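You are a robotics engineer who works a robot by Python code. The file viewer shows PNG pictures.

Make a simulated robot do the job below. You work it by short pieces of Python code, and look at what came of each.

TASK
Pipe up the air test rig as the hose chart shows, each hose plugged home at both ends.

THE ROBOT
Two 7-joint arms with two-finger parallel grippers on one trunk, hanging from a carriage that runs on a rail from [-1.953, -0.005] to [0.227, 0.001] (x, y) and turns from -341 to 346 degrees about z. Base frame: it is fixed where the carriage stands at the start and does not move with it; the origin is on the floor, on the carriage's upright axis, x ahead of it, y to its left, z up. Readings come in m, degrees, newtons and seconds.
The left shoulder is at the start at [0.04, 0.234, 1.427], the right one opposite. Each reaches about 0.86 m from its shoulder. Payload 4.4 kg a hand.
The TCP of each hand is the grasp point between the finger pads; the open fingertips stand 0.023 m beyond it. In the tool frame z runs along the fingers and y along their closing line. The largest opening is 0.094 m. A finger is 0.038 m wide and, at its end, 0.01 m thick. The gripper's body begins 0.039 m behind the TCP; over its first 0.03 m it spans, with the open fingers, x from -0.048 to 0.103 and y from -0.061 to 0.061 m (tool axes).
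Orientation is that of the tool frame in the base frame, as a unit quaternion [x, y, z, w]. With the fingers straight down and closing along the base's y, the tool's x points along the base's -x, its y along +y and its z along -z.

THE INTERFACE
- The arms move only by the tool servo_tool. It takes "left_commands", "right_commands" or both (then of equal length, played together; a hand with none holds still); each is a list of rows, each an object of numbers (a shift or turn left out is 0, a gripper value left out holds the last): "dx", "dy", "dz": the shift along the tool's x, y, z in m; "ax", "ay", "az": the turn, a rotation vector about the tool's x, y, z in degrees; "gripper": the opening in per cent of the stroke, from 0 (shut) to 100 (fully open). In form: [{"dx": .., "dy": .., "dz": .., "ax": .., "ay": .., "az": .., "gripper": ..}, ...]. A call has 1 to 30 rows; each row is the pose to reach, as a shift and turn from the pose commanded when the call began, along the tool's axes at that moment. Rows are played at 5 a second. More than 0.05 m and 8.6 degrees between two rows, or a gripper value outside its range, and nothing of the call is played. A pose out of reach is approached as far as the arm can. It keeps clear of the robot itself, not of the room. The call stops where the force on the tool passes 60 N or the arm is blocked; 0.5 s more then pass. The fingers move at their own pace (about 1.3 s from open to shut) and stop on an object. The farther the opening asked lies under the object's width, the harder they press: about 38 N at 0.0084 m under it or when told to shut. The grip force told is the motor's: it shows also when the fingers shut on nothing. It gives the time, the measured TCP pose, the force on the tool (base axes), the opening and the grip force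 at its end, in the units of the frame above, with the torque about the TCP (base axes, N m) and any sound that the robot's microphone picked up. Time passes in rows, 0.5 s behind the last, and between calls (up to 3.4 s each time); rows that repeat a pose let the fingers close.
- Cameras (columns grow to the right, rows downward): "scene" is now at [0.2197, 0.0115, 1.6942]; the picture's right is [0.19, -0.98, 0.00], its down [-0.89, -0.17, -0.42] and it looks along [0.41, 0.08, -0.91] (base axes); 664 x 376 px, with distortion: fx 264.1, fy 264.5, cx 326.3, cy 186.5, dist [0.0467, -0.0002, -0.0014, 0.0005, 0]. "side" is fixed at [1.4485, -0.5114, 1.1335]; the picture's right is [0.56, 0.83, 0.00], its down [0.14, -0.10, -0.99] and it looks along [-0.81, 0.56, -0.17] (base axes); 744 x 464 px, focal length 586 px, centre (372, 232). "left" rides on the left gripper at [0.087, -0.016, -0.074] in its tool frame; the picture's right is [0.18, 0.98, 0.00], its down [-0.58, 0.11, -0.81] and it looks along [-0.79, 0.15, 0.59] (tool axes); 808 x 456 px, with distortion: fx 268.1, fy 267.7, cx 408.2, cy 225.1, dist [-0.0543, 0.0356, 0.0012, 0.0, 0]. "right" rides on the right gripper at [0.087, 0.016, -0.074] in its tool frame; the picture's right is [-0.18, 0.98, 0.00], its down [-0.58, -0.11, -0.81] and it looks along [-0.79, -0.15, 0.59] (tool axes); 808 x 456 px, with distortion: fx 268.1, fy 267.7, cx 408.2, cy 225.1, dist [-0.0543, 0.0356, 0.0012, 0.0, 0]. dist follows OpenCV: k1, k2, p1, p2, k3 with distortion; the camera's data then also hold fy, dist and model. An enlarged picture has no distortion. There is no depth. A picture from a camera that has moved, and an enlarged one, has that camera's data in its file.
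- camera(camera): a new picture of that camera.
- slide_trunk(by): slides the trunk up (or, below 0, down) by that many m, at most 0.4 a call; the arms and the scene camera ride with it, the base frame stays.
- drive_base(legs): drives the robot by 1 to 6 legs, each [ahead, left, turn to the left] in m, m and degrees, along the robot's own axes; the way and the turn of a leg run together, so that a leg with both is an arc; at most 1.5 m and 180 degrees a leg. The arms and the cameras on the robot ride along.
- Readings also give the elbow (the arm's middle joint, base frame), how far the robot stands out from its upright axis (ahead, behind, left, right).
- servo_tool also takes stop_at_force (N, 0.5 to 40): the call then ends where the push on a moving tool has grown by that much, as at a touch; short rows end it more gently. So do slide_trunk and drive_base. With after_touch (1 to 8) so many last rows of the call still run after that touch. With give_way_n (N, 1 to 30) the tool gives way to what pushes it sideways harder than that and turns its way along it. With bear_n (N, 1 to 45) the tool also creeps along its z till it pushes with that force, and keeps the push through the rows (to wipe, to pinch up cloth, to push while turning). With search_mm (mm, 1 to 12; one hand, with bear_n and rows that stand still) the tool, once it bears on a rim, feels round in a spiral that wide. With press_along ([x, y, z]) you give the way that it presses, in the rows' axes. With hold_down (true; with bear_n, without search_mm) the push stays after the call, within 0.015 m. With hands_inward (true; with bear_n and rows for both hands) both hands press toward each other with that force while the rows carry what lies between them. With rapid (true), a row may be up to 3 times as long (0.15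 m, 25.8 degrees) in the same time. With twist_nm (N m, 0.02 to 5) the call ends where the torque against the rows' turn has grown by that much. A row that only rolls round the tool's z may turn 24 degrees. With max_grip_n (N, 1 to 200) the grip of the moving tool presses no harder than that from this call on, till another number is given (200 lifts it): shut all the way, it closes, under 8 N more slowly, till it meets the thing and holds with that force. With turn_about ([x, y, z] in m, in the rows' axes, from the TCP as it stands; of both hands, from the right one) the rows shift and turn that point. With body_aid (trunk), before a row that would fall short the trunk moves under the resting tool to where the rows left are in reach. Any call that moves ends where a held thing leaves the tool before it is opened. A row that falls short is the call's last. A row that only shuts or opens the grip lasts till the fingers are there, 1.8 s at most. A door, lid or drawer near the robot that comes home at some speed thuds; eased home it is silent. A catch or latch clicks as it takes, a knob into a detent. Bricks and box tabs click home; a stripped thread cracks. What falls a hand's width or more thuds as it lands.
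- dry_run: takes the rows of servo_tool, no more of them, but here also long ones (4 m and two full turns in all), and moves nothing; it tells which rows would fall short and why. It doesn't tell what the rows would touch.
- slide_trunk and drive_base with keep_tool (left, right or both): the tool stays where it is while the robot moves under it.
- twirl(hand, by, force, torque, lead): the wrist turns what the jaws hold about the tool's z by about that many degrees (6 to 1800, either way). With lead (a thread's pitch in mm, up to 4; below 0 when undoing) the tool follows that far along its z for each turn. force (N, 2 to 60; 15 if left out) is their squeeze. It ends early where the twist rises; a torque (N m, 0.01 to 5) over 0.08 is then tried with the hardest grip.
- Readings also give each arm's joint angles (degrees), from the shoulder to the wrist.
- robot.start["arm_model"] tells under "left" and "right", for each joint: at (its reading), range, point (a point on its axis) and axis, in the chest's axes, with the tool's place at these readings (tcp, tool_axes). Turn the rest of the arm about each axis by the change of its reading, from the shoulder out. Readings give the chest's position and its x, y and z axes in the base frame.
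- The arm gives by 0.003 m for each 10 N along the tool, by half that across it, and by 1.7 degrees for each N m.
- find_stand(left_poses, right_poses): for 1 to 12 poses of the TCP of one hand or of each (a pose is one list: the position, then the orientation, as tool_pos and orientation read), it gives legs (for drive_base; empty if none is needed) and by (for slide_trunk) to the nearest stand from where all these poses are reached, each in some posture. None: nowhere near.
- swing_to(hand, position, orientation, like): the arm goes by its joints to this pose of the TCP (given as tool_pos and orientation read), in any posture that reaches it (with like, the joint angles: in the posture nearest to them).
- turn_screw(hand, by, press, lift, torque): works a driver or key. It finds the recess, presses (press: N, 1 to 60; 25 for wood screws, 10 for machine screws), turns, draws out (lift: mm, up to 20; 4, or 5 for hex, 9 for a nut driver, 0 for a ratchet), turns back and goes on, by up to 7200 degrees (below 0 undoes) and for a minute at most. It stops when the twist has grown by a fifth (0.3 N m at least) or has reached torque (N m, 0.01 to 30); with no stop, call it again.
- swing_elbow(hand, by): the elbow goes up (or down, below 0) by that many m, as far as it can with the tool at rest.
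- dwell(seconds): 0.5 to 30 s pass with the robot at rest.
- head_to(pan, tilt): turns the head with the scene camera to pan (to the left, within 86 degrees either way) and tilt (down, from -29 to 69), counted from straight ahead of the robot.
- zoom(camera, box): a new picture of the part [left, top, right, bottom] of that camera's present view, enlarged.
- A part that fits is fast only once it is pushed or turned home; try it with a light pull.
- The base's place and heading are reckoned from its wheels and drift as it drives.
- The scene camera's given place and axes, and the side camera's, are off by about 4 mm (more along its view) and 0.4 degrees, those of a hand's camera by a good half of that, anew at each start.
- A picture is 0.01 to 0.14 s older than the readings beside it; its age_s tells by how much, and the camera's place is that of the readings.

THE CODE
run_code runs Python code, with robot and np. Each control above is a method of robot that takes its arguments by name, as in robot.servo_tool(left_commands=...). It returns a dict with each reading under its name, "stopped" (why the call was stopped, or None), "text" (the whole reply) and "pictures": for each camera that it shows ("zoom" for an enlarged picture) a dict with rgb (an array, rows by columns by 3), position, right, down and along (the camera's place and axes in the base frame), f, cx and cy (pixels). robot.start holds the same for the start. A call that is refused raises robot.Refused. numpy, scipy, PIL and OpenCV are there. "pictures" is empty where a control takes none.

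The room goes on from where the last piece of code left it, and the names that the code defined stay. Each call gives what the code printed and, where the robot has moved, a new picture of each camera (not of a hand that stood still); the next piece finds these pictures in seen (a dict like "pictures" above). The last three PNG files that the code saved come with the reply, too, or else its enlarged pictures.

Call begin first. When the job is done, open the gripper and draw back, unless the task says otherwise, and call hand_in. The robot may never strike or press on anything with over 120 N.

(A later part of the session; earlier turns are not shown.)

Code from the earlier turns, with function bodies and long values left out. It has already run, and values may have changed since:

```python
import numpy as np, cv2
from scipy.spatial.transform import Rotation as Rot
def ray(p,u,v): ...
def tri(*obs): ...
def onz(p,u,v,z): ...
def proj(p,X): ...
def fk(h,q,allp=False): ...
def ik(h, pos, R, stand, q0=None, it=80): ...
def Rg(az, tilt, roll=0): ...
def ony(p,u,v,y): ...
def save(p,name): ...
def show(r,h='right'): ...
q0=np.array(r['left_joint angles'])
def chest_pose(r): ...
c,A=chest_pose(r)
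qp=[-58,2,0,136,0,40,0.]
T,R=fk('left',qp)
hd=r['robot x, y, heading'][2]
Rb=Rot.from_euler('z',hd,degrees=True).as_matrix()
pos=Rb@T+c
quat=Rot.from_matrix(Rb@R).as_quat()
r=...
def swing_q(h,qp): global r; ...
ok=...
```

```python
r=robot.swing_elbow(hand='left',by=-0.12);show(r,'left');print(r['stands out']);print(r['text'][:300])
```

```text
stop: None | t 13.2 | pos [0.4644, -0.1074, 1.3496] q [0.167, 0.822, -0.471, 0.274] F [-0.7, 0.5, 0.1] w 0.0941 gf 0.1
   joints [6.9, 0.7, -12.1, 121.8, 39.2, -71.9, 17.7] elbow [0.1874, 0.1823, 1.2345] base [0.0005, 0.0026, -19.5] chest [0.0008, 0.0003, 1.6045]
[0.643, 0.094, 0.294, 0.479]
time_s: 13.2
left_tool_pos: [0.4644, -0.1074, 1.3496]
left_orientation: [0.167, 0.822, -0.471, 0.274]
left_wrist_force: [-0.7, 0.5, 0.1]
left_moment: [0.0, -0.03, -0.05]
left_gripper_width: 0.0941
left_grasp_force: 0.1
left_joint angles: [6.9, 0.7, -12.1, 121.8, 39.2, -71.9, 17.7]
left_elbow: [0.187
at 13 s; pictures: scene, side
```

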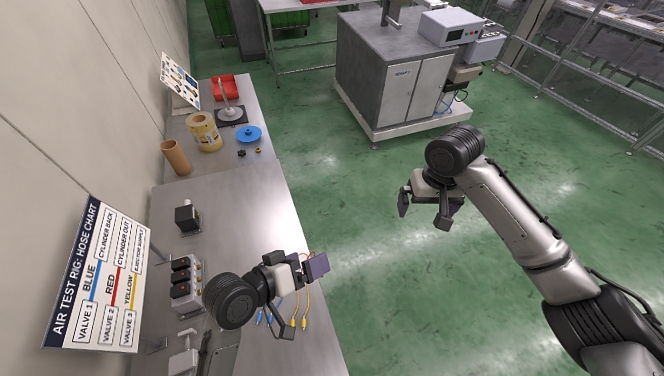

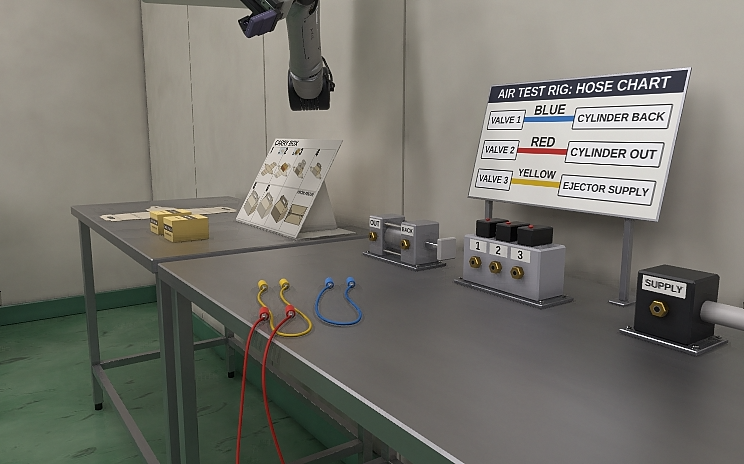

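```python
from scipy.spatial.transform import Slerp
def cur(h='right'):
    return np.array(r[h+'_tool_pos']),Rot.from_quat(r[h+'_orientation']).as_matrix()
def row(p0,R0,p,R,g=None):
    d=R0.T@(p-p0);a=np.degrees(Rot.from_matrix(R0.T@R).as_rotvec())
    o=dict(dx=float(d[0]),dy=float(d[1]),dz=float(d[2]),ax=float(a[0]),ay=float(a[1]),az=float(a[2]))
    if g is not None:o['gripper']=float(g)
    return o
def path_rows(h,wps,step=0.025,astep=6,g=None):
    p0,R0=cur(h);pa,Ra=p0,R0;rows=[]
    for p,R in wps:
        p=np.array(p,float);R=Ra if R is None else R
        rv=Rot.from_matrix(Ra.T@R).as_rotvec()
        n=int(max(1,np.ceil(np.linalg.norm(p-pa)/step),np.ceil(np.degrees(np.linalg.norm(rv))/astep)))
        for i in range(1,n+1):
            rows.append((pa+(p-pa)*i/n,Ra@Rot.from_rotvec(rv*i/n).as_matrix()))
        pa,Ra=p,R
    return rows
def go(wps,h='right',step=0.025,astep=6,g=None,hold=1,quiet=False,**kw):
    global r
    L=path_rows(h,wps,step,astep);L+= [L[-1]]*hold
    while L:
        part,L=L[:30],L[30:]
        p0,R0=cur(h)
        r=robot.servo_tool(**{h+'_commands':[row(p0,R0,p,R,g) for p,R in part]},**kw)
        if r['stopped']:break
    if not quiet or r['stopped']:show(r,h)
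    return r
def dry(wps,h='right',step=0.05,astep=15):
    L=path_rows(h,wps,step,astep);p0,R0=cur(h)
    if len(L)>30:L=[L[int(i)] for i in np.linspace(0,len(L)-1,30)]
    print(robot.dry_run(**{h+'_commands':[row(p0,R0,p,R) for p,R in L]})['text'])
def qpose(h,q):
    c=np.array(r['chest position']);Rb=Rot.from_euler('z',r['robot x, y, heading'][2],degrees=True).as_matrix()
    T,R=fk(h,q);return Rb@T+c,Rb@R
q0=np.array(r['left_joint angles']);qp=np.array([-50,5,0,134,0,30,0.])
W=[qpose('left',q0+(qp-q0)*s) for s in np.linspace(0,1,7)[1:]]
dry(W,'left')
for w in W:
    go([w],'left');print(r['stands out'])
    if r['stopped'] or r['left_elbow'][1]>0.38:break
```

```text
every row is in reach
stop: None | t 14.5 | pos [0.4733, -0.0717, 1.3207] q [0.095, 0.8, -0.45, 0.384] F [-0.1, -0.2, -0.4] w 0.0941 gf 0.0
   joints [-2.7, -1.0, -8.5, 123.4, 32.9, -56.0, 12.2] elbow [0.1251, 0.1922, 1.2262] base [0.0005, 0.0026, -19.5] chest [0.0007, 0.0001, 1.6044]
[0.643, 0.094, 0.293, 0.479]
stop: None | t 15.6 | pos [0.463, -0.0206, 1.3041] q [0.056, 0.77, -0.408, 0.487] F [0.1, 0.1, -0.6] w 0.0941 gf 0.0
   joints [-12.5, -0.6, -5.9, 126.0, 29.6, -39.8, 6.4] elbow [0.0653, 0.2175, 1.2311] base [0.0005, 0.0026, -19.5] chest [0.0008, 0.0, 1.6044]
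[0.643, 0.094, 0.292, 0.48]
stop: None | t 16.7 | pos [0.4421, 0.0272, 1.2929] q [0.035, 0.728, -0.344, 0.592] F [0.3, -0.5, 0.4] w 0.0941 gf 0.2
   joints [-21.9, 0.2, -4.4, 127.5, 26.3, -21.5, 0.6] elbow [0.0134, 0.2427, 1.2448] base [0.0006, 0.0025, -19.5] chest [0.0008, 0.0002, 1.6044]
[0.643, 0.135, 0.292, 0.479]
stop: None | t 17.9 | pos [0.4104, 0.0762, 1.302] q [0.05, 0.675, -0.275, 0.683] F [0.2, -0.3, -0.5] w 0.0941 gf 0.1
   joints [-30.8, 3.4, -3.7, 129.9, 23.1, -4.4, -4.1] elbow [-0.0323, 0.2783, 1.2662] base [0.0005, 0.0026, -19.5] chest [0.0008, 0.0001, 1.6044]
[0.643, 0.19, 0.307, 0.479]
stop: None | t 19.0 | pos [0.3621, 0.1139, 1.314] q [0.079, 0.608, -0.207, 0.762] F [-0.2, -0.5, 0.8] w 0.0941 gf 0.1
   joints [-40.1, 6.5, -3.6, 131.4, 18.1, 13.9, -8.2] elbow [-0.0735, 0.3179, 1.2997] base [0.0005, 0.0026, -19.5] chest [0.0008, 0.0002, 1.6044]
[0.643, 0.246, 0.33, 0.479]
stop: None | t 20.2 | pos [0.3063, 0.1408, 1.3408] q [0.131, 0.53, -0.155, 0.823] F [-0.1, -0.1, -0.1] w 0.0941 gf 0.0
   joints [-49.9, 10.3, -3.3, 134.0, 11.9, 30.6, -11.8] elbow [-0.1098, 0.3565, 1.344] base [0.0005, 0.0026, -19.5] chest [0.0007, 0.0002, 1.6044]
[0.643, 0.295, 0.358, 0.479]
at 20 s; pictures: scene, left, side
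```

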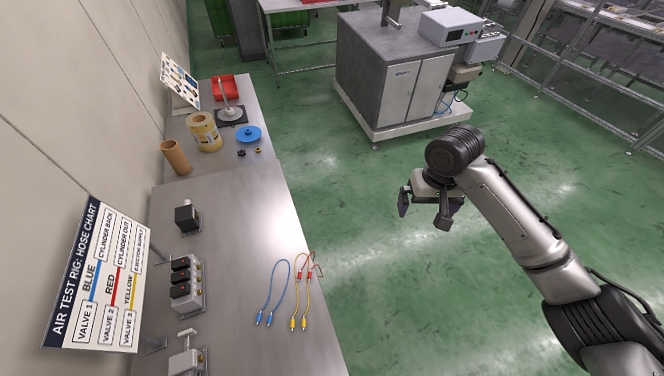

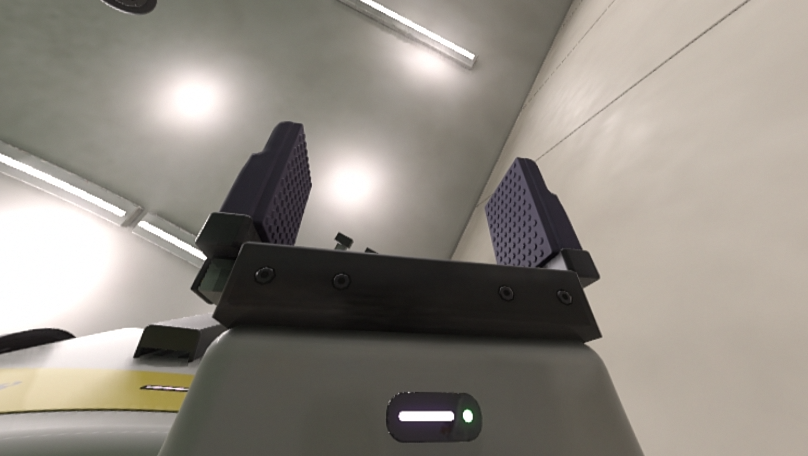

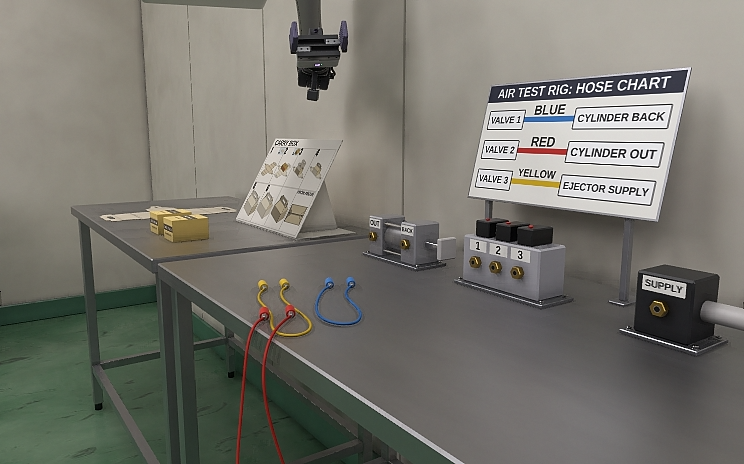

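```python
poses={'bA':([.545,.061,.868],Rg(155,20)),'yB':([.475,-.085,.868],Rg(165,20)),'rA':([.644,-.115,.868],Rg(160,20)),'out':([.35,.22,.91],Rg(90,20)),'back':([.477,.22,.91],Rg(90,20)),'v1':([.687,.22,.91],Rg(90,20)),'v3':([.787,.22,.91],Rg(90,20)),'sup':([1.034,.22,.91],Rg(90,20)),'supR':([1.034,.22,.91],Rg(90,20,-20))}
for st in [(0.222,55,1.40),(0.222,65,1.40),(0.222,70,1.37)]:
    print(st)
    for n,(p,R) in poses.items():
        q,err,mg,el=ik('right',p,R,st)
        print('  ',n,q.round(0),round(err,4),round(mg),el)
```

```text
(0.222, 55, 1.4)
   bA [  9.  56. -65. 114.  48. -53. -48.] 0.0 30 [ 0.7055 -0.2307  1.171 ]
   yB [ -8.  65. -71. 123.  27. -43. -44.] 0.0 21 [ 0.6967 -0.3008  1.2152]
   rA [ -5.  78. -64. 109.  71. -28. -80.] 0.0 35 [ 0.7358 -0.3045  1.2963]
   out [ 16.  20. -78. 113.   5. -83.  45.] 0.0 31 [ 0.5757 -0.0718  1.052 ]
   back [ 19.  33. -70. 115.  17. -73.  37.] 0.0 29 [ 0.6539 -0.1087  1.0932]
   v1 [ 23.  47. -55. 100.  42. -58.  11.] 0.0 44 [ 0.717  -0.1479  1.1537]
   v3 [ 27.  48. -51.  86.  55. -54.  -7.] 0.0 58 [ 0.7309 -0.1394  1.1689]
   sup [ 57.  27. -41.   3.  76. -56. -75.] 0.0377 1 [0.7345 0.0564 1.2336]
   supR [ 49.  32. -44.  22.  65. -39. -60.] 0.0 20 [0.7359 0.0073 1.2001]
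(0.222, 65, 1.4)
   bA [  0.  63. -63. 118.  41. -43. -36.] 0.0 26 [ 0.7485 -0.1846  1.2047]
   yB [-13.  67. -74. 123.  11. -37. -24.] 0.0 21 [ 0.7409 -0.232   1.2304]
   rA [-10.  83. -72. 109.  56. -11. -60.] 0.0 35 [ 0.7828 -0.2222  1.3229]
   out [ 12.  25. -74. 117.   2. -84.  52.] 0.0 27 [ 0.6019 -0.0438  1.0562]
   back [ 13.  40. -66. 120.  14. -72.  45.] 0.0 24 [ 0.6863 -0.0826  1.1074]
   v1 [ 12.  57. -50. 107.  40. -52.  21.] 0.0 37 [ 0.7538 -0.1301  1.1873]
   v3 [ 14.  60. -45.  93.  56. -47.   1.] 0.0 51 [ 0.7659 -0.1287  1.2051]
   sup [ 44.  41. -28.  17.  75. -58. -70.] 0.0107 15 [0.7594 0.0406 1.2113]
   supR [ 33.  50. -43.  44.  67. -38. -44.] 0.0 42 [ 0.7675 -0.0346  1.1988]
(0.222, 70, 1.37)
   bA [ -4.  69. -63. 124.  35. -41. -25.] 0.0 20 [ 0.7776 -0.155   1.2114]
   yB [-16.  71. -77. 129.  -0. -37. -10.] 0.0 15 [ 0.7676 -0.1926  1.2229]
   rA [-14.  88. -76. 114.  -0.  -6.  -0.] 0.0 30 [ 0.8055 -0.1734  1.3258]
   out [ 13.  28. -74. 124.   3. -89.  57.] 0.0 20 [ 0.6233 -0.0128  1.0348]
   back [ 12.  46. -65. 127.  14. -76.  51.] 0.0 17 [ 0.7136 -0.0584  1.0969]
   v1 [  7.  66. -47. 114.  39. -51.  29.] 0.0 30 [ 0.7826 -0.1164  1.1994]
   v3 [  8.  70. -42. 100.  57. -43.   9.] 0.0 44 [ 0.7934 -0.1197  1.2237]
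   sup [ 32.  53. -27.  35.  81. -59. -60.] 0.0 33 [ 0.779  -0.0008  1.1826]
   supR [ 24.  62. -42.  56.  69. -37. -34.] 0.0 54 [ 0.7912 -0.0561  1.2007]
at 20 s; pictures: none, as the robot has not moved
```

```python
r=robot.drive_base(legs=[[0,0,19.5],[0.222,0,0]]);show(r)
q,err,mg,el=ik('right',[.58,-0.0,1.05],Rg(150,20),(0.222,60,1.39));print(q,err,mg,el)
q0=np.array(r['right_joint angles'])
W=[qpose('right',q0+(q-q0)*s) for s in np.linspace(0,1,7)[1:]]
for w in W:print(w[0])
dry(W)
go(W)
print(r['stands out'])
```

```text
stop: None | t 23.2 | pos [0.8093, -0.214, 1.4132] q [-0.001, 1.0, 0.0, 0.0] F [-0.8, -0.2, -1.3] w 0.0937 gf 0.1
   joints [59.2, 28.7, -44.2, 88.0, 59.1, -115.4, 41.1] elbow [0.5648, -0.392, 1.4524] base [0.2164, 0.0041, 0.2] chest [0.2202, 0.0007, 1.6043]
[ -1.4731  92.9475 -52.9433 144.      52.9015 -42.1642 -28.7798] 0.018624699140587113 0.0 [ 0.7794 -0.254   1.3838]
[ 0.7728 -0.2625  1.3412]
[ 0.719  -0.3007  1.2855]
[ 0.6507 -0.3263  1.2479]
[ 0.5726 -0.338   1.23  ]
[ 0.4895 -0.3361  1.2324]
[ 0.407  -0.3219  1.2557]
every row is in reach
stop: None | t 28.5 | pos [0.4086, -0.3227, 1.256] q [-0.693, 0.704, 0.112, 0.112] F [-0.3, 0.1, -0.4] w 0.0937 gf 0.1
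   joints [16.0, 92.7, -69.8, 143.9, 54.1, -43.0, -30.3] elbow [0.2781, -0.6089, 1.5951] base [0.2222, 0.0008, 0.1] chest [0.2216, 0.0004, 1.6043]
[0.279, 0.295, 0.358, 0.681]
at 28 s; pictures: scene, right, left, side
```

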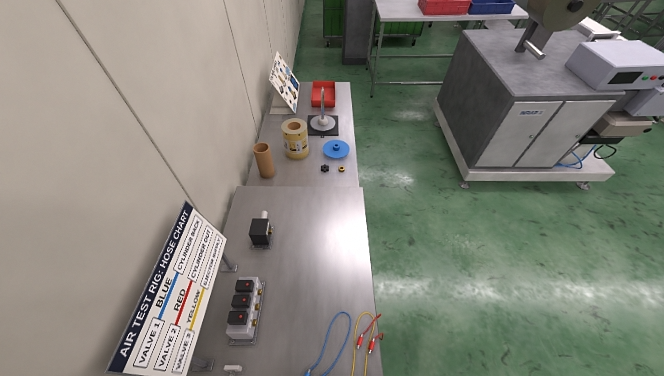

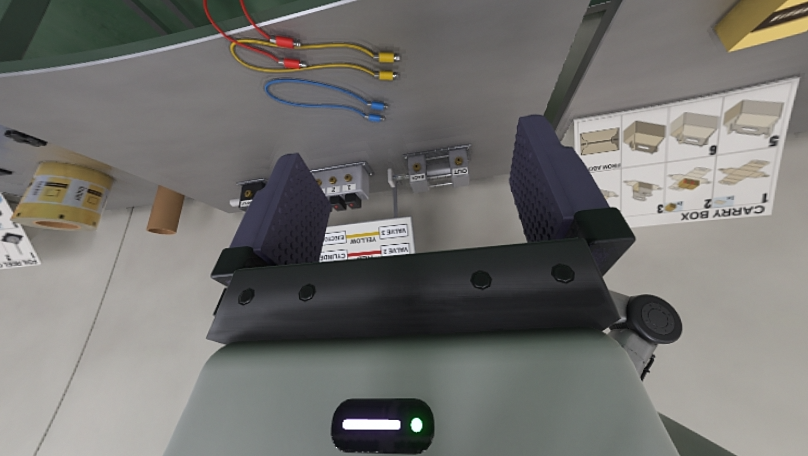

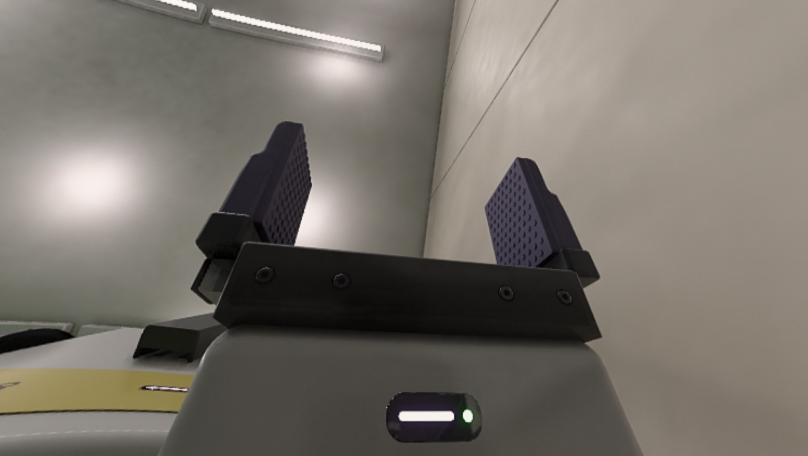

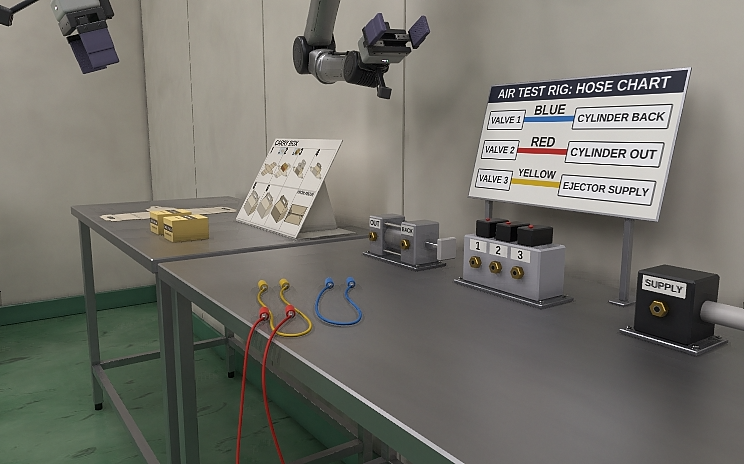

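```python
r=robot.drive_base(legs=[[0,0,58]]);show(r);show(r,'left')
r=robot.slide_trunk(by=-0.16);show(r);show(r,'left')
r=robot.head_to(pan=-60,tilt=69);print(r['head pan, tilt'])
```

```text
stop: None | t 31.3 | pos [0.5946, -0.0084, 1.2558] q [0.948, -0.276, -0.151, -0.043] F [-0.9, 0.6, 0.1] w 0.0937 gf 0.1
   joints [16.1, 92.7, -69.7, 143.8, 54.2, -43.2, -30.4] elbow [0.7695, -0.2708, 1.594] base [0.2261, -0.0024, 58.9] chest [0.2209, 0.0013, 1.6043]
stop: None | t 31.3 | pos [0.145, 0.3302, 1.3406] q [-0.231, 0.495, 0.397, 0.737] F [1.4, -0.7, -0.1] w 0.0941 gf 0.1
   joints [-49.8, 10.3, -3.3, 134.1, 11.9, 30.5, -11.8] elbow [-0.1507, -0.0371, 1.3412] base [0.2261, -0.0024, 58.9] chest [0.2209, 0.0013, 1.6043]
stop: None | t 33.8 | pos [0.5949, -0.0084, 1.0952] q [0.948, -0.275, -0.152, -0.043] F [0.0, -0.4, -0.4] w 0.0937 gf 0.1
   joints [16.6, 92.4, -70.4, 143.6, 53.9, -43.1, -30.3] elbow [0.7693, -0.2694, 1.4365] base [0.2261, -0.0024, 58.9] chest [0.221, 0.0006, 1.4466]
stop: None | t 33.8 | pos [0.1445, 0.3302, 1.18] q [-0.231, 0.495, 0.398, 0.737] F [-0.4, 0.6, 0.2] w 0.0941 gf 0.1
   joints [-49.8, 10.3, -3.3, 133.8, 11.9, 30.8, -11.7] elbow [-0.1514, -0.0348, 1.1821] base [0.2261, -0.0024, 58.9] chest [0.221, 0.0006, 1.4466]
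[-60.1, 68.8]
at 36 s; pictures: scene, right, left, side
```

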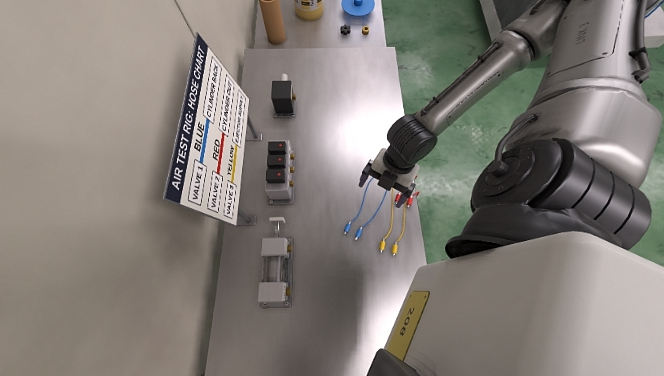

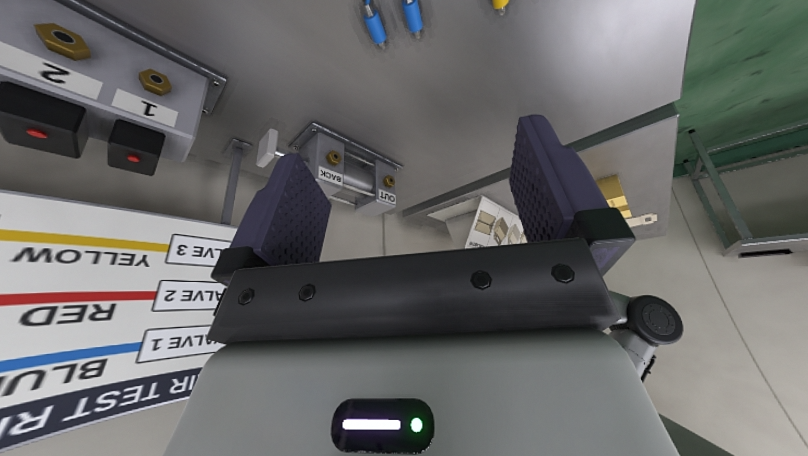

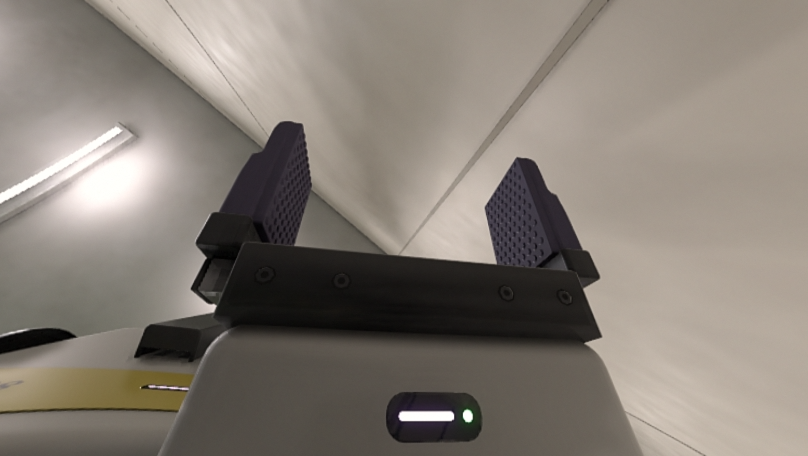

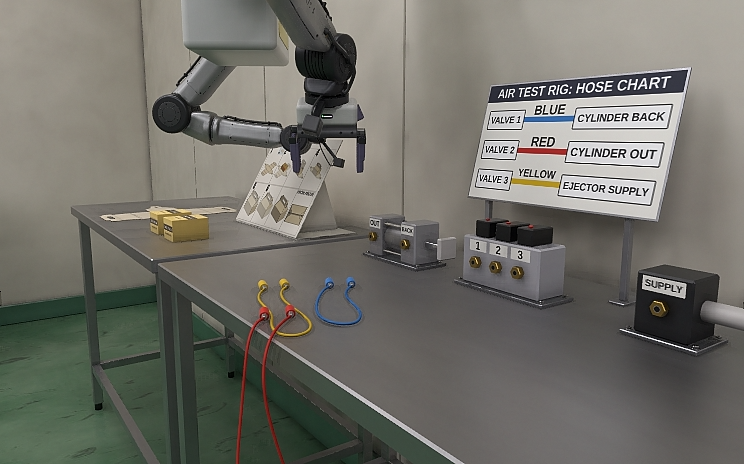

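```python
def zoomat(cam,X,half=30,pic=None):
    p=pic or robot.camera(camera=cam)['pictures'][cam]
    u,v=proj(p,X);H,W=p['rgb'].shape[:2]
    hw=half*W/H
    l=min(max(0,u-hw),W-2*hw);t=min(max(0,v-half),H-2*half)
    z=robot.zoom(camera=cam,box=[int(l),int(t),int(l+2*hw),int(t+2*half)])['pictures']['zoom']
    z=dict(z);z['tool']=cur('right');return z
PORT={'out':np.array([.35,.24,.895]),'back':np.array([.473,.24,.895]),'v1':np.array([.686,.24,.895]),'v2':np.array([.736,.24,.895]),'v3':np.array([.786,.24,.895]),'sup':np.array([1.034,.24,.895])}
W=[([.68,.06,1.0],Rg(115,20)),([.735,.15,.94],Rg(90,20))]
dry(W);go(W)
z=zoomat('right',PORT['v2'],45);save(z,'a.png');print({k:v for k,v in z.items() if k!='rgb'})
z=zoomat('right',PORT['v1'],38);save(z,'b.png');print({k:v for k,v in z.items() if k!='rgb'})
```

```text
every row is in reach
stop: None | t 38.3 | pos [0.7345, 0.1479, 0.94] q [0.697, -0.696, -0.122, -0.121] F [-0.1, -0.4, -0.1] w 0.0937 gf 0.1
   joints [19.4, 62.3, -61.2, 101.4, 47.3, -42.2, 12.4] elbow [0.7547, -0.1852, 1.2643] base [0.2261, -0.0024, 58.9] chest [0.221, 0.0005, 1.4466]
{'position': array([0.7184, 0.0401, 0.9797]), 'right': array([-0.9825,  0.1756,  0.0632]), 'down': array([0.1103, 0.2736, 0.9555]), 'along': array([ 0.1505,  0.9457, -0.2881]), 'f': 1341.9, 'cx': 328.6, 'cy': 380.4, 'age_s': 0.049, 'tool': (array([0.7345, 0.1479, 0.94  ]), array([[ 0.0012, -1.    , -0.0016],
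       [-0.9409, -0.0016,  0.3386],
       [-0.3386,  0.0012, -0.9409]]))}
{'position': array([0.7184, 0.0401, 0.9797]), 'right': array([-0.9825,  0.1756,  0.0632]), 'down': array([0.1103, 0.2736, 0.9555]), 'along': array([ 0.1505,  0.9457, -0.2881]), 'f': 1575.5, 'cx': -63.5, 'cy': 455.8, 'age_s': 0.049, 'tool': (array([0.7345, 0.1479, 0.94  ]), array([[ 0.0012, -1.    , -0.0016],
       [-0.9409, -0.0016,  0.3386],
       [-0.3386,  0.0012, -0.9409]]))}
at 38 s; pictures: scene, right, side, a.png, b.png
```

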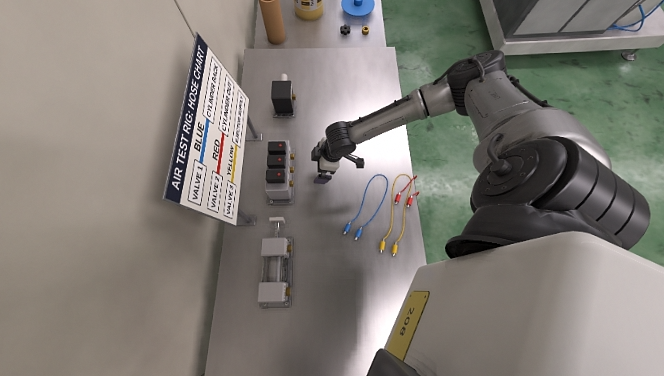

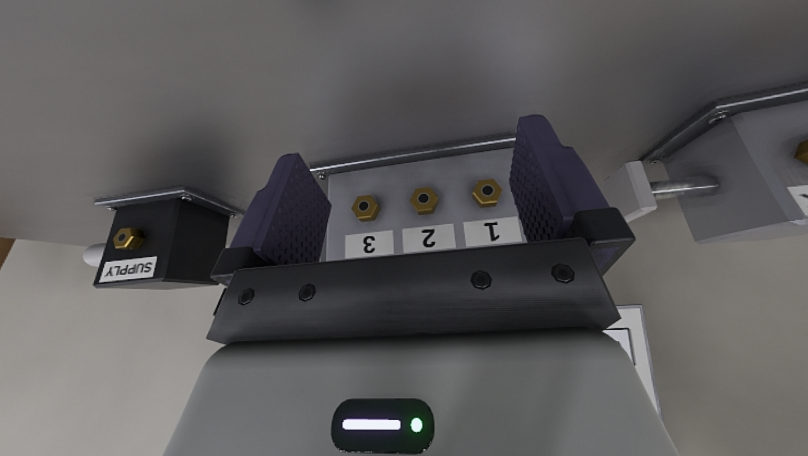

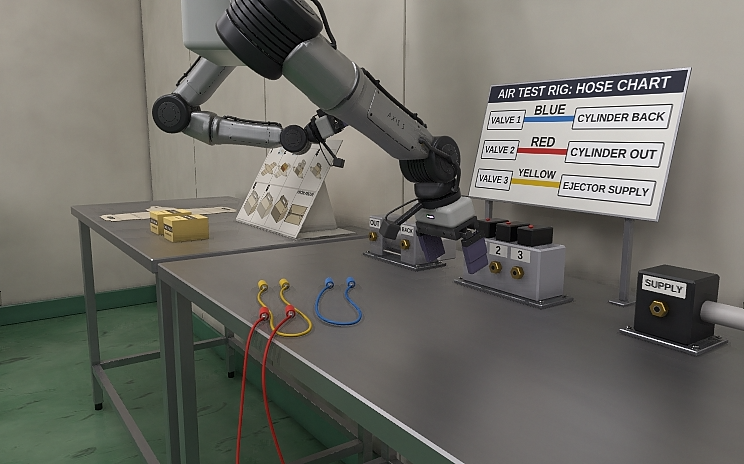

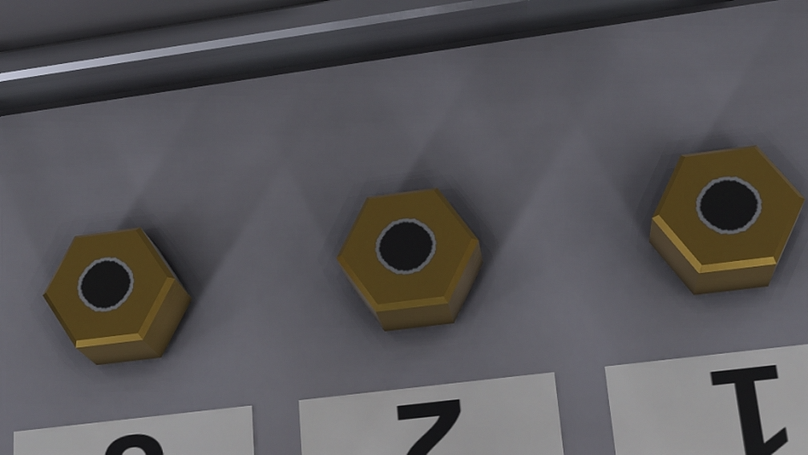

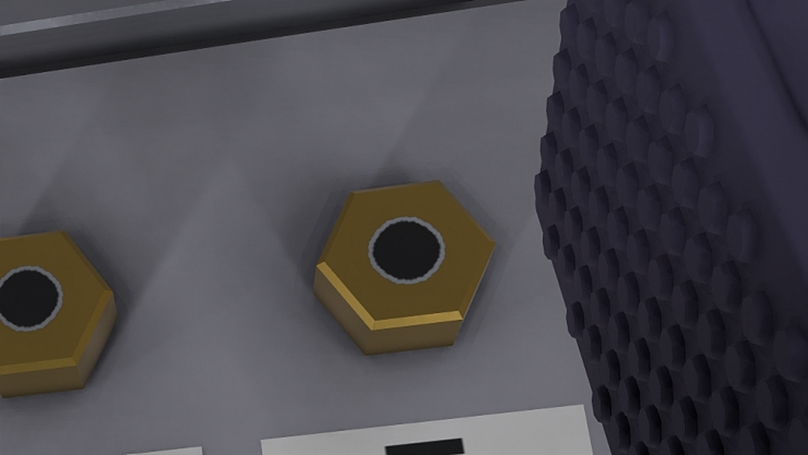

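```python
def find_hole(z,X):
    im=np.asarray(z['rgb']).astype(np.uint8);hsv=cv2.cvtColor(im,cv2.COLOR_RGB2HSV)
    brass=((hsv[...,0]>8)&(hsv[...,0]<35)&(hsv[...,1]>110)&(hsv[...,2]>25)).astype(np.uint8)
    brass=cv2.morphologyEx(brass,cv2.MORPH_OPEN,np.ones((3,3)))
    cs,hi=cv2.findContours(brass,cv2.RETR_CCOMP,cv2.CHAIN_APPROX_NONE)
    u=proj(z,X);dist=np.linalg.norm(X-z['position']);rp=z['f']*0.0045/dist;best=None
    if hi is None:return None
    for c,hh in zip(cs,hi[0]):
        if hh[3]<0 or len(c)<20:continue
        a=cv2.contourArea(c)
        if not 0.3<a/(np.pi*rp*rp)<2.2:continue
        e=cv2.fitEllipse(c)
        if abs(a/(np.pi*e[1][0]*e[1][1]/4)-1)>0.04:continue
        d=np.linalg.norm(np.array(e[0])-u)
        if d<rp*4 and(best is None or d<best[0]):best=(d,e)
    return None if best is None else best[1]
OBS=[]
def observe(names):
    p=robot.camera(camera='right')['pictures']['right']
    for n in names:
        u,v=proj(p,PORT[n])
        if (PORT[n]-p['position'])@p['along']<0.03 or not(60<u<750 and 20<v<260):continue
        z=zoomat('right',PORT[n],38,p);e=find_hole(z,PORT[n])
        if e is not None:
            OBS.append((n,{k:v for k,v in z.items() if k!='rgb'},e[0],e[1]))
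        print('  ',n,None if e is None else (np.round(e[0],1),np.round(e[1],1),proj(z,PORT[n]).round(1)))
V=['v1','v2','v3']
observe(V)
for p,R in [([.735,.18,.925],Rg(90,20)),([.77,.17,.94],Rg(120,20)),([.76,.17,1.0],Rg(100,-5)),([.70,.17,.94],Rg(60,20)),([.72,.165,.95],Rg(90,20,-25)),([.75,.165,.95],Rg(90,25,22)),([.736,.17,.925],Rg(90,32))]:
    go([(p,R)],hold=2)
    if r['stopped']:break
    observe(V)
```

```text
v1 (array([406.1, 250. ]), array([69.7, 79. ]), array([401.7, 230.6]))
   v2 (array([405.9, 248.9]), array([67.5, 74.5]), array([406.7, 229.2]))
   v3 (array([407.8, 253.1]), array([63.2, 71.3]), array([411.9, 233.5]))
stop: None | t 39.2 | pos [0.7366, 0.1827, 0.9259] q [-0.696, 0.696, 0.124, 0.124] F [-0.3, -0.5, 0.0] w 0.0937 gf 0.1
   joints [22.1, 56.9, -61.5, 95.6, 48.0, -43.2, 9.8] elbow [0.7491, -0.1569, 1.2416] base [0.2261, -0.0024, 58.9] chest [0.221, 0.0006, 1.4465]
   v1 (array([393.6, 257.2]), array([84.2, 95.9]), array([401. , 234.7]))
   v2 (array([393.5, 252.5]), array([81.4, 88.9]), array([406.7, 229.9]))
   v3 (array([395.4, 251.8]), array([74.8, 84.9]), array([411.2, 229.4]))
stop: None | t 40.9 | pos [0.7686, 0.1696, 0.94] q [0.853, -0.492, -0.15, -0.086] F [-0.3, -0.1, -0.4] w 0.0937 gf 0.1
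   joints [29.8, 60.6, -67.1, 89.3, 75.6, -43.0, -39.9] elbow [0.7664, -0.1479, 1.2713] base [0.2261, -0.0024, 58.9] chest [0.2209, 0.0007, 1.4465]
   v1 (array([409.5, 247.5]), array([57. , 71.8]), array([403.7, 230.8]))
   v2 (array([405.9, 251.7]), array([66.6, 78.5]), array([408. , 234.3]))
   v3 (array([400.1, 252.3]), array([75.5, 87.9]), array([411., 235.]))
stop: None | t 42.6 | pos [0.7602, 0.1703, 0.9988] q [0.766, -0.641, 0.033, 0.028] F [0.1, -0.8, -0.4] w 0.0937 gf 0.0
   joints [38.7, 58.5, -68.6, 98.8, 60.7, -76.1, -1.1] elbow [0.779, -0.1182, 1.2811] base [0.2261, -0.0024, 58.9] chest [0.2209, 0.0006, 1.4465]
   v1 (array([400.9, 244. ]), array([42.8, 70.5]), array([402.8, 233.9]))
   v2 (array([397.6, 241.6]), array([44.1, 68.1]), array([405.6, 231.2]))
   v3 (array([396.2, 240. ]), array([43.7, 67.9]), array([408.8, 229.7]))
stop: None | t 44.8 | pos [0.6985, 0.1695, 0.94] q [-0.489, 0.854, 0.087, 0.154] F [-0.9, 0.5, 0.0] w 0.0937 gf 0.0
   joints [18.9, 56.5, -61.7, 106.9, 26.9, -56.1, 57.0] elbow [0.7403, -0.1702, 1.231] base [0.2261, -0.0024, 58.9] chest [0.2205, 0.0003, 1.4454]
   v1 (array([402.1, 252.6]), array([76.3, 96.7]), array([402.3, 230.7]))
   v2 (array([402.6, 250.6]), array([59.7, 78.7]), array([406.1, 229.8]))
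   v3 (array([404.7, 248.5]), array([46.1, 67.7]), array([409. , 229.5]))
stop: None | t 46.6 | pos [0.7224, 0.1645, 0.95] q [0.708, -0.654, 0.03, -0.266] F [0.3, 0.2, -0.6] w 0.0937 gf 0.0
   joints [24.0, 58.6, -71.4, 108.8, 9.6, -60.0, 35.6] elbow [0.7535, -0.1632, 1.2463] base [0.2261, -0.0024, 58.9] chest [0.2203, 0.0003, 1.4456]
   v1 (array([380.1, 255.9]), array([76.1, 87. ]), array([402.4, 233.4]))
   v2 (array([382.1, 255.7]), array([69.9, 78.4]), array([404.4, 235.2]))
   v3 (array([387.6, 252.1]), array([62.3, 72.7]), array([408. , 233.3]))
stop: None | t 48.7 | pos [0.7486, 0.1661, 0.9499] q [-0.647, 0.708, 0.281, 0.02] F [0.1, -0.6, -0.7] w 0.0937 gf 0.0
   joints [31.6, 63.7, -72.6, 89.9, 99.9, -34.2, -22.8] elbow [0.7753, -0.162, 1.2856] base [0.2261, -0.0024, 58.9] chest [0.2203, 0.0003, 1.4456]
   v1 (array([425., 263.]), array([71.2, 81.2]), array([404.3, 233.3]))
   v2 (array([422.9, 264. ]), array([71.9, 79.4]), array([405., 232.]))
   v3 (array([424.8, 268.2]), array([69.8, 77.5]), array([409.1, 235.5]))
stop: None | t 50.1 | pos [0.7362, 0.1696, 0.9274] q [0.682, -0.677, -0.195, -0.196] F [-0.3, 0.9, -0.3] w 0.0937 gf 0.1
   joints [23.5, 62.2, -70.1, 97.6, 38.5, -24.5, 21.1] elbow [0.7583, -0.1728, 1.266] base [0.2261, -0.0024, 58.9] chest [0.2213, 0.0012, 1.4436]
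   v1 (array([411.9, 258. ]), array([83.7, 89.8]), array([401.4, 233.2]))
   v2 (array([408. , 258.8]), array([80.8, 84.4]), array([405.1, 234.5]))
   v3 (array([410.5, 258.7]), array([75.8, 79.7]), array([412.5, 235.3]))
at 50 s; pictures: scene, right, side, 084_zoom.png, 085_zoom.png, 086_zoom.png
```

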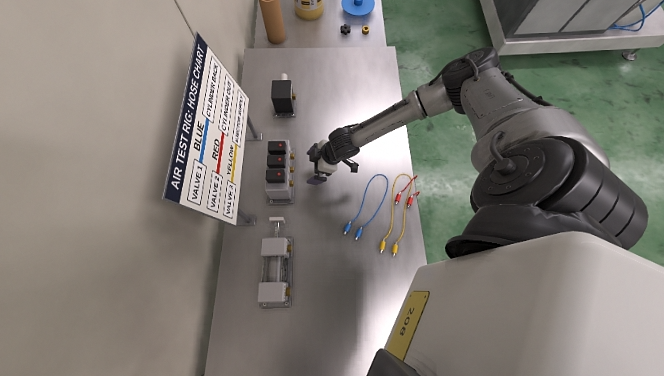

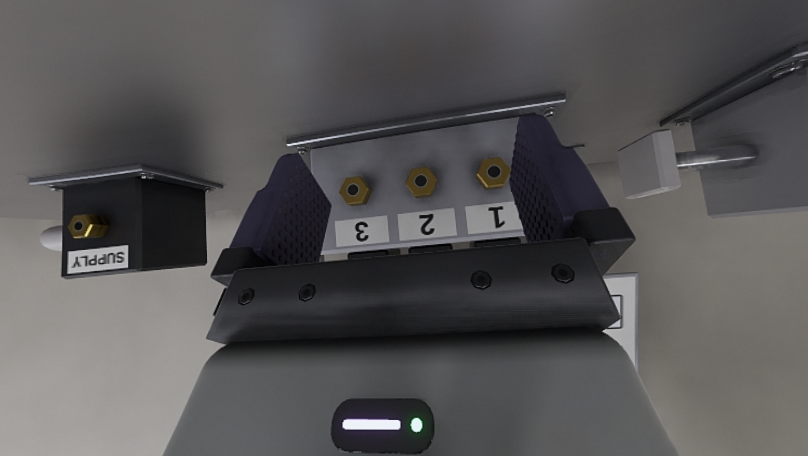

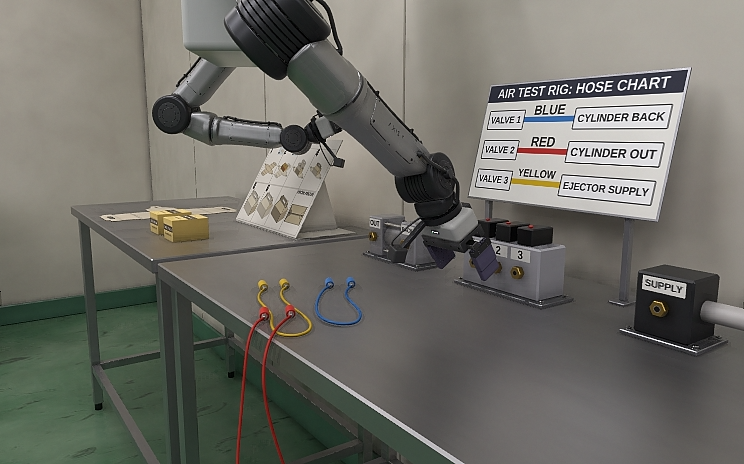

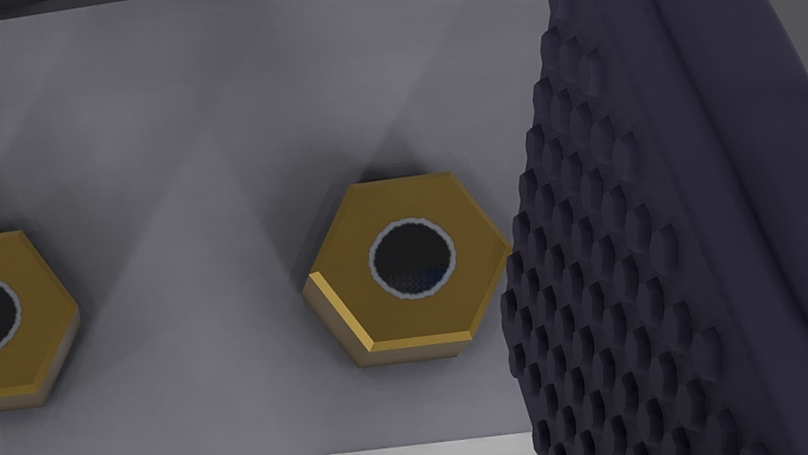

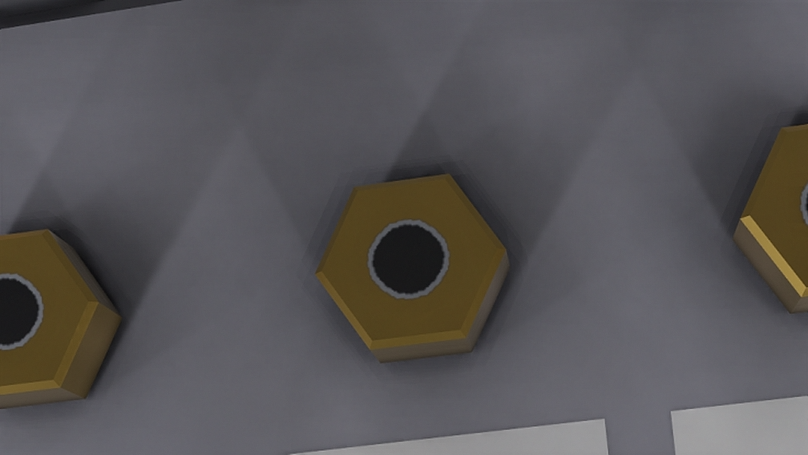

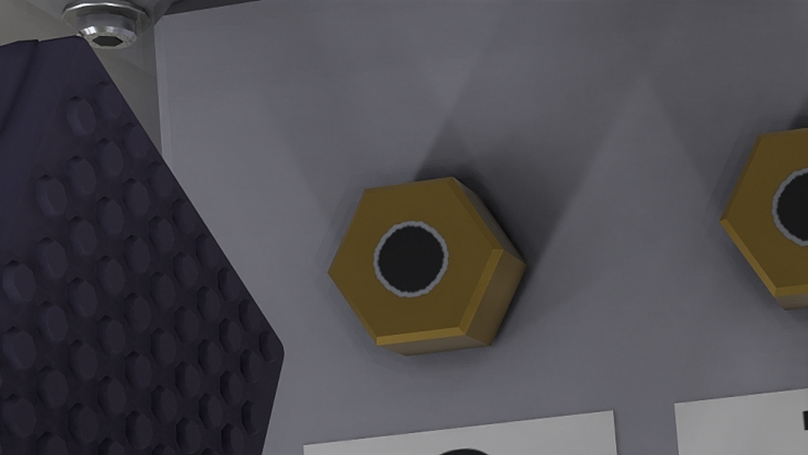

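```python
C=['out','back']
for p,R in [([.60,.15,.95],Rg(100,20)),([.47,.17,.935],Rg(115,20)),([.46,.18,.925],Rg(90,20)),([.36,.18,.925],Rg(90,20)),([.38,.16,.99],Rg(80,0)),([.39,.16,.94],Rg(70,20))]:
    go([(p,R)],hold=2)
    if r['stopped']:break
    observe(C)
from scipy.optimize import least_squares
def corr(p,c):
    M=np.column_stack([p['right'],p['down'],p['along']]);M2=M@Rot.from_rotvec(c[3:]).as_matrix()
    q=dict(p);q['position']=p['position']+M@c[:3];q['right'],q['down'],q['along']=M2.T;return q
def solve(fixc=None):
    names=sorted(set(o[0] for o in OBS))
    def res(x):
        c=x[:6];out=[]
        for n,z,uv,_ in OBS:
            X=x[6+3*names.index(n):][:3];q=corr(z,c)
            out+=list((proj(q,X)-uv)/z['f']*np.linalg.norm(X-z['position'])/0.0004)
        return np.r_[out,c[:3]/0.0025,c[3:]/np.radians(0.3)]
    s=least_squares(res,np.r_[np.zeros(6),np.concatenate([PORT[n] for n in names])])
    cov=np.linalg.inv(s.jac.T@s.jac);sd=np.sqrt(np.diag(cov))
    print('cam',s.x[:3]*1000,np.degrees(s.x[3:6]),'sd',sd[:3]*1000,'rms mm',np.sqrt(np.mean(s.fun[:-6]**2))*0.4)
    for i,n in enumerate(names):
        PORT[n]=s.x[6+3*i:][:3];print(n,PORT[n],sd[6+3*i:][:3]*1000)
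    return s
s=solve();CC=s.x[:6]
print((s.fun[:-6].reshape(-1,2)*0.4).round(2).tolist())
```

```text
stop: None | t 51.8 | pos [0.5992, 0.1499, 0.9489] q [0.754, -0.633, -0.134, -0.113] F [0.1, 0.5, -0.1] w 0.0937 gf 0.0
   joints [20.9, 58.3, -71.9, 116.9, 29.5, -50.8, 25.8] elbow [0.745, -0.1708, 1.2383] base [0.2261, -0.0024, 58.9] chest [0.2213, 0.0013, 1.4435]
   out None
   back None
stop: None | t 53.5 | pos [0.4724, 0.1691, 0.936] q [0.83, -0.53, -0.146, -0.094] F [0.1, -0.1, -0.3] w 0.0937 gf 0.1
   joints [20.6, 44.2, -78.7, 118.5, 21.5, -60.8, 21.6] elbow [0.7027, -0.1182, 1.176] base [0.2261, -0.0024, 58.9] chest [0.2213, 0.0011, 1.4439]
   out None
   back (array([377.7, 259.2]), array([74.5, 84. ]), array([409.3, 234.7]))
stop: None | t 55.1 | pos [0.4579, 0.181, 0.9256] q [-0.696, 0.697, 0.124, 0.121] F [0.8, 0.2, 0.1] w 0.0937 gf 0.1
   joints [12.0, 37.6, -70.9, 116.5, 9.8, -69.3, 43.2] elbow [0.655, -0.1307, 1.1359] base [0.2261, -0.0024, 58.9] chest [0.2211, 0.0011, 1.4439]
   out None
   back (array([373.5, 262. ]), array([78.9, 87.1]), array([409.3, 235.1]))
stop: None | t 56.4 | pos [0.3614, 0.178, 0.923] q [-0.696, 0.697, 0.124, 0.121] F [0.3, 0.5, -0.1] w 0.0937 gf 0.0
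   joints [8.1, 26.3, -75.6, 114.8, -0.1, -77.1, 47.3] elbow [0.592, -0.1076, 1.0985] base [0.2261, -0.0024, 58.9] chest [0.2214, 0.0012, 1.4439]
   out (array([351.3, 275.3]), array([81.1, 88.3]), array([403.1, 233.9]))
   back None
stop: None | t 57.7 | pos [0.3772, 0.1627, 0.9901] q [-0.644, 0.765, -0.003, 0.001] F [-0.5, -0.2, 0.6] w 0.0937 gf 0.0
   joints [10.3, 23.0, -67.1, 123.4, 19.0, -105.5, 51.4] elbow [0.585, -0.083, 1.0987] base [0.2261, -0.0024, 58.9] chest [0.2206, 0.001, 1.4448]
   out (array([367.3, 262.9]), array([49.4, 73.3]), array([402.6, 234.6]))
   back (array([389.6, 251.6]), array([38.7, 62.9]), array([409. , 229.6]))
stop: None | t 59.1 | pos [0.3907, 0.1595, 0.9416] q [-0.567, 0.805, 0.101, 0.145] F [0.5, -0.1, -0.3] w 0.0937 gf 0.1
   joints [3.4, 28.3, -70.8, 120.0, -5.6, -84.4, 62.3] elbow [0.5903, -0.1384, 1.103] base [0.2261, -0.0024, 58.9] chest [0.2206, 0.0008, 1.4443]
   out None
   back (array([387.5, 259.2]), array([51. , 67.4]), array([408.8, 233.5]))
cam [-0.2461  3.7648 -6.47  ] [ 0.1591 -0.2381 -0.1663] sd [0.7347 0.7755 1.1623] rms mm 0.4296263179678391
back [0.4791 0.2397 0.901 ] [0.4767 0.6405 0.5323]
out [0.3562 0.2387 0.9025] [0.468  1.1882 0.8698]
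v1 [0.6858 0.2402 0.9001] [0.4926 0.4854 0.4627]
v2 [0.7378 0.2403 0.9002] [0.3834 0.4712 0.4309]
v3 [0.7897 0.2403 0.9003] [0.474  0.4686 0.4604]
[[-0.31, -0.0], [-0.37, 0.0], [-0.43, -0.04], [0.72, 0.02], [0.85, -0.01], [0.98, -0.1], [-0.29, 0.16], [-0.08, 0.15], [0.16, 0.17], [0.8, 0.04], [0.3, 0.01], [-0.18, -0.02], [0.13, 0.47], [0.25, 0.47], [0.33, 0.5], [0.39, -0.29], [0.07, -0.28], [-0.2, -0.26], [-0.16, -0.65], [-0.34, -0.58], [-0.49, -0.57], [-1.37, 0.33], [-0.71, 0.35], [-0.19, 0.35], [-0.09, -0.33], [-0.23, 0.42], [0.69, -0.05], [-0.64, 0.1], [-0.11, -0.54], [0.53, 0.35]]
at 59 s; pictures: scene, right, side, 107_zoom.png, 110_zoom.png, 111_zoom.png
```

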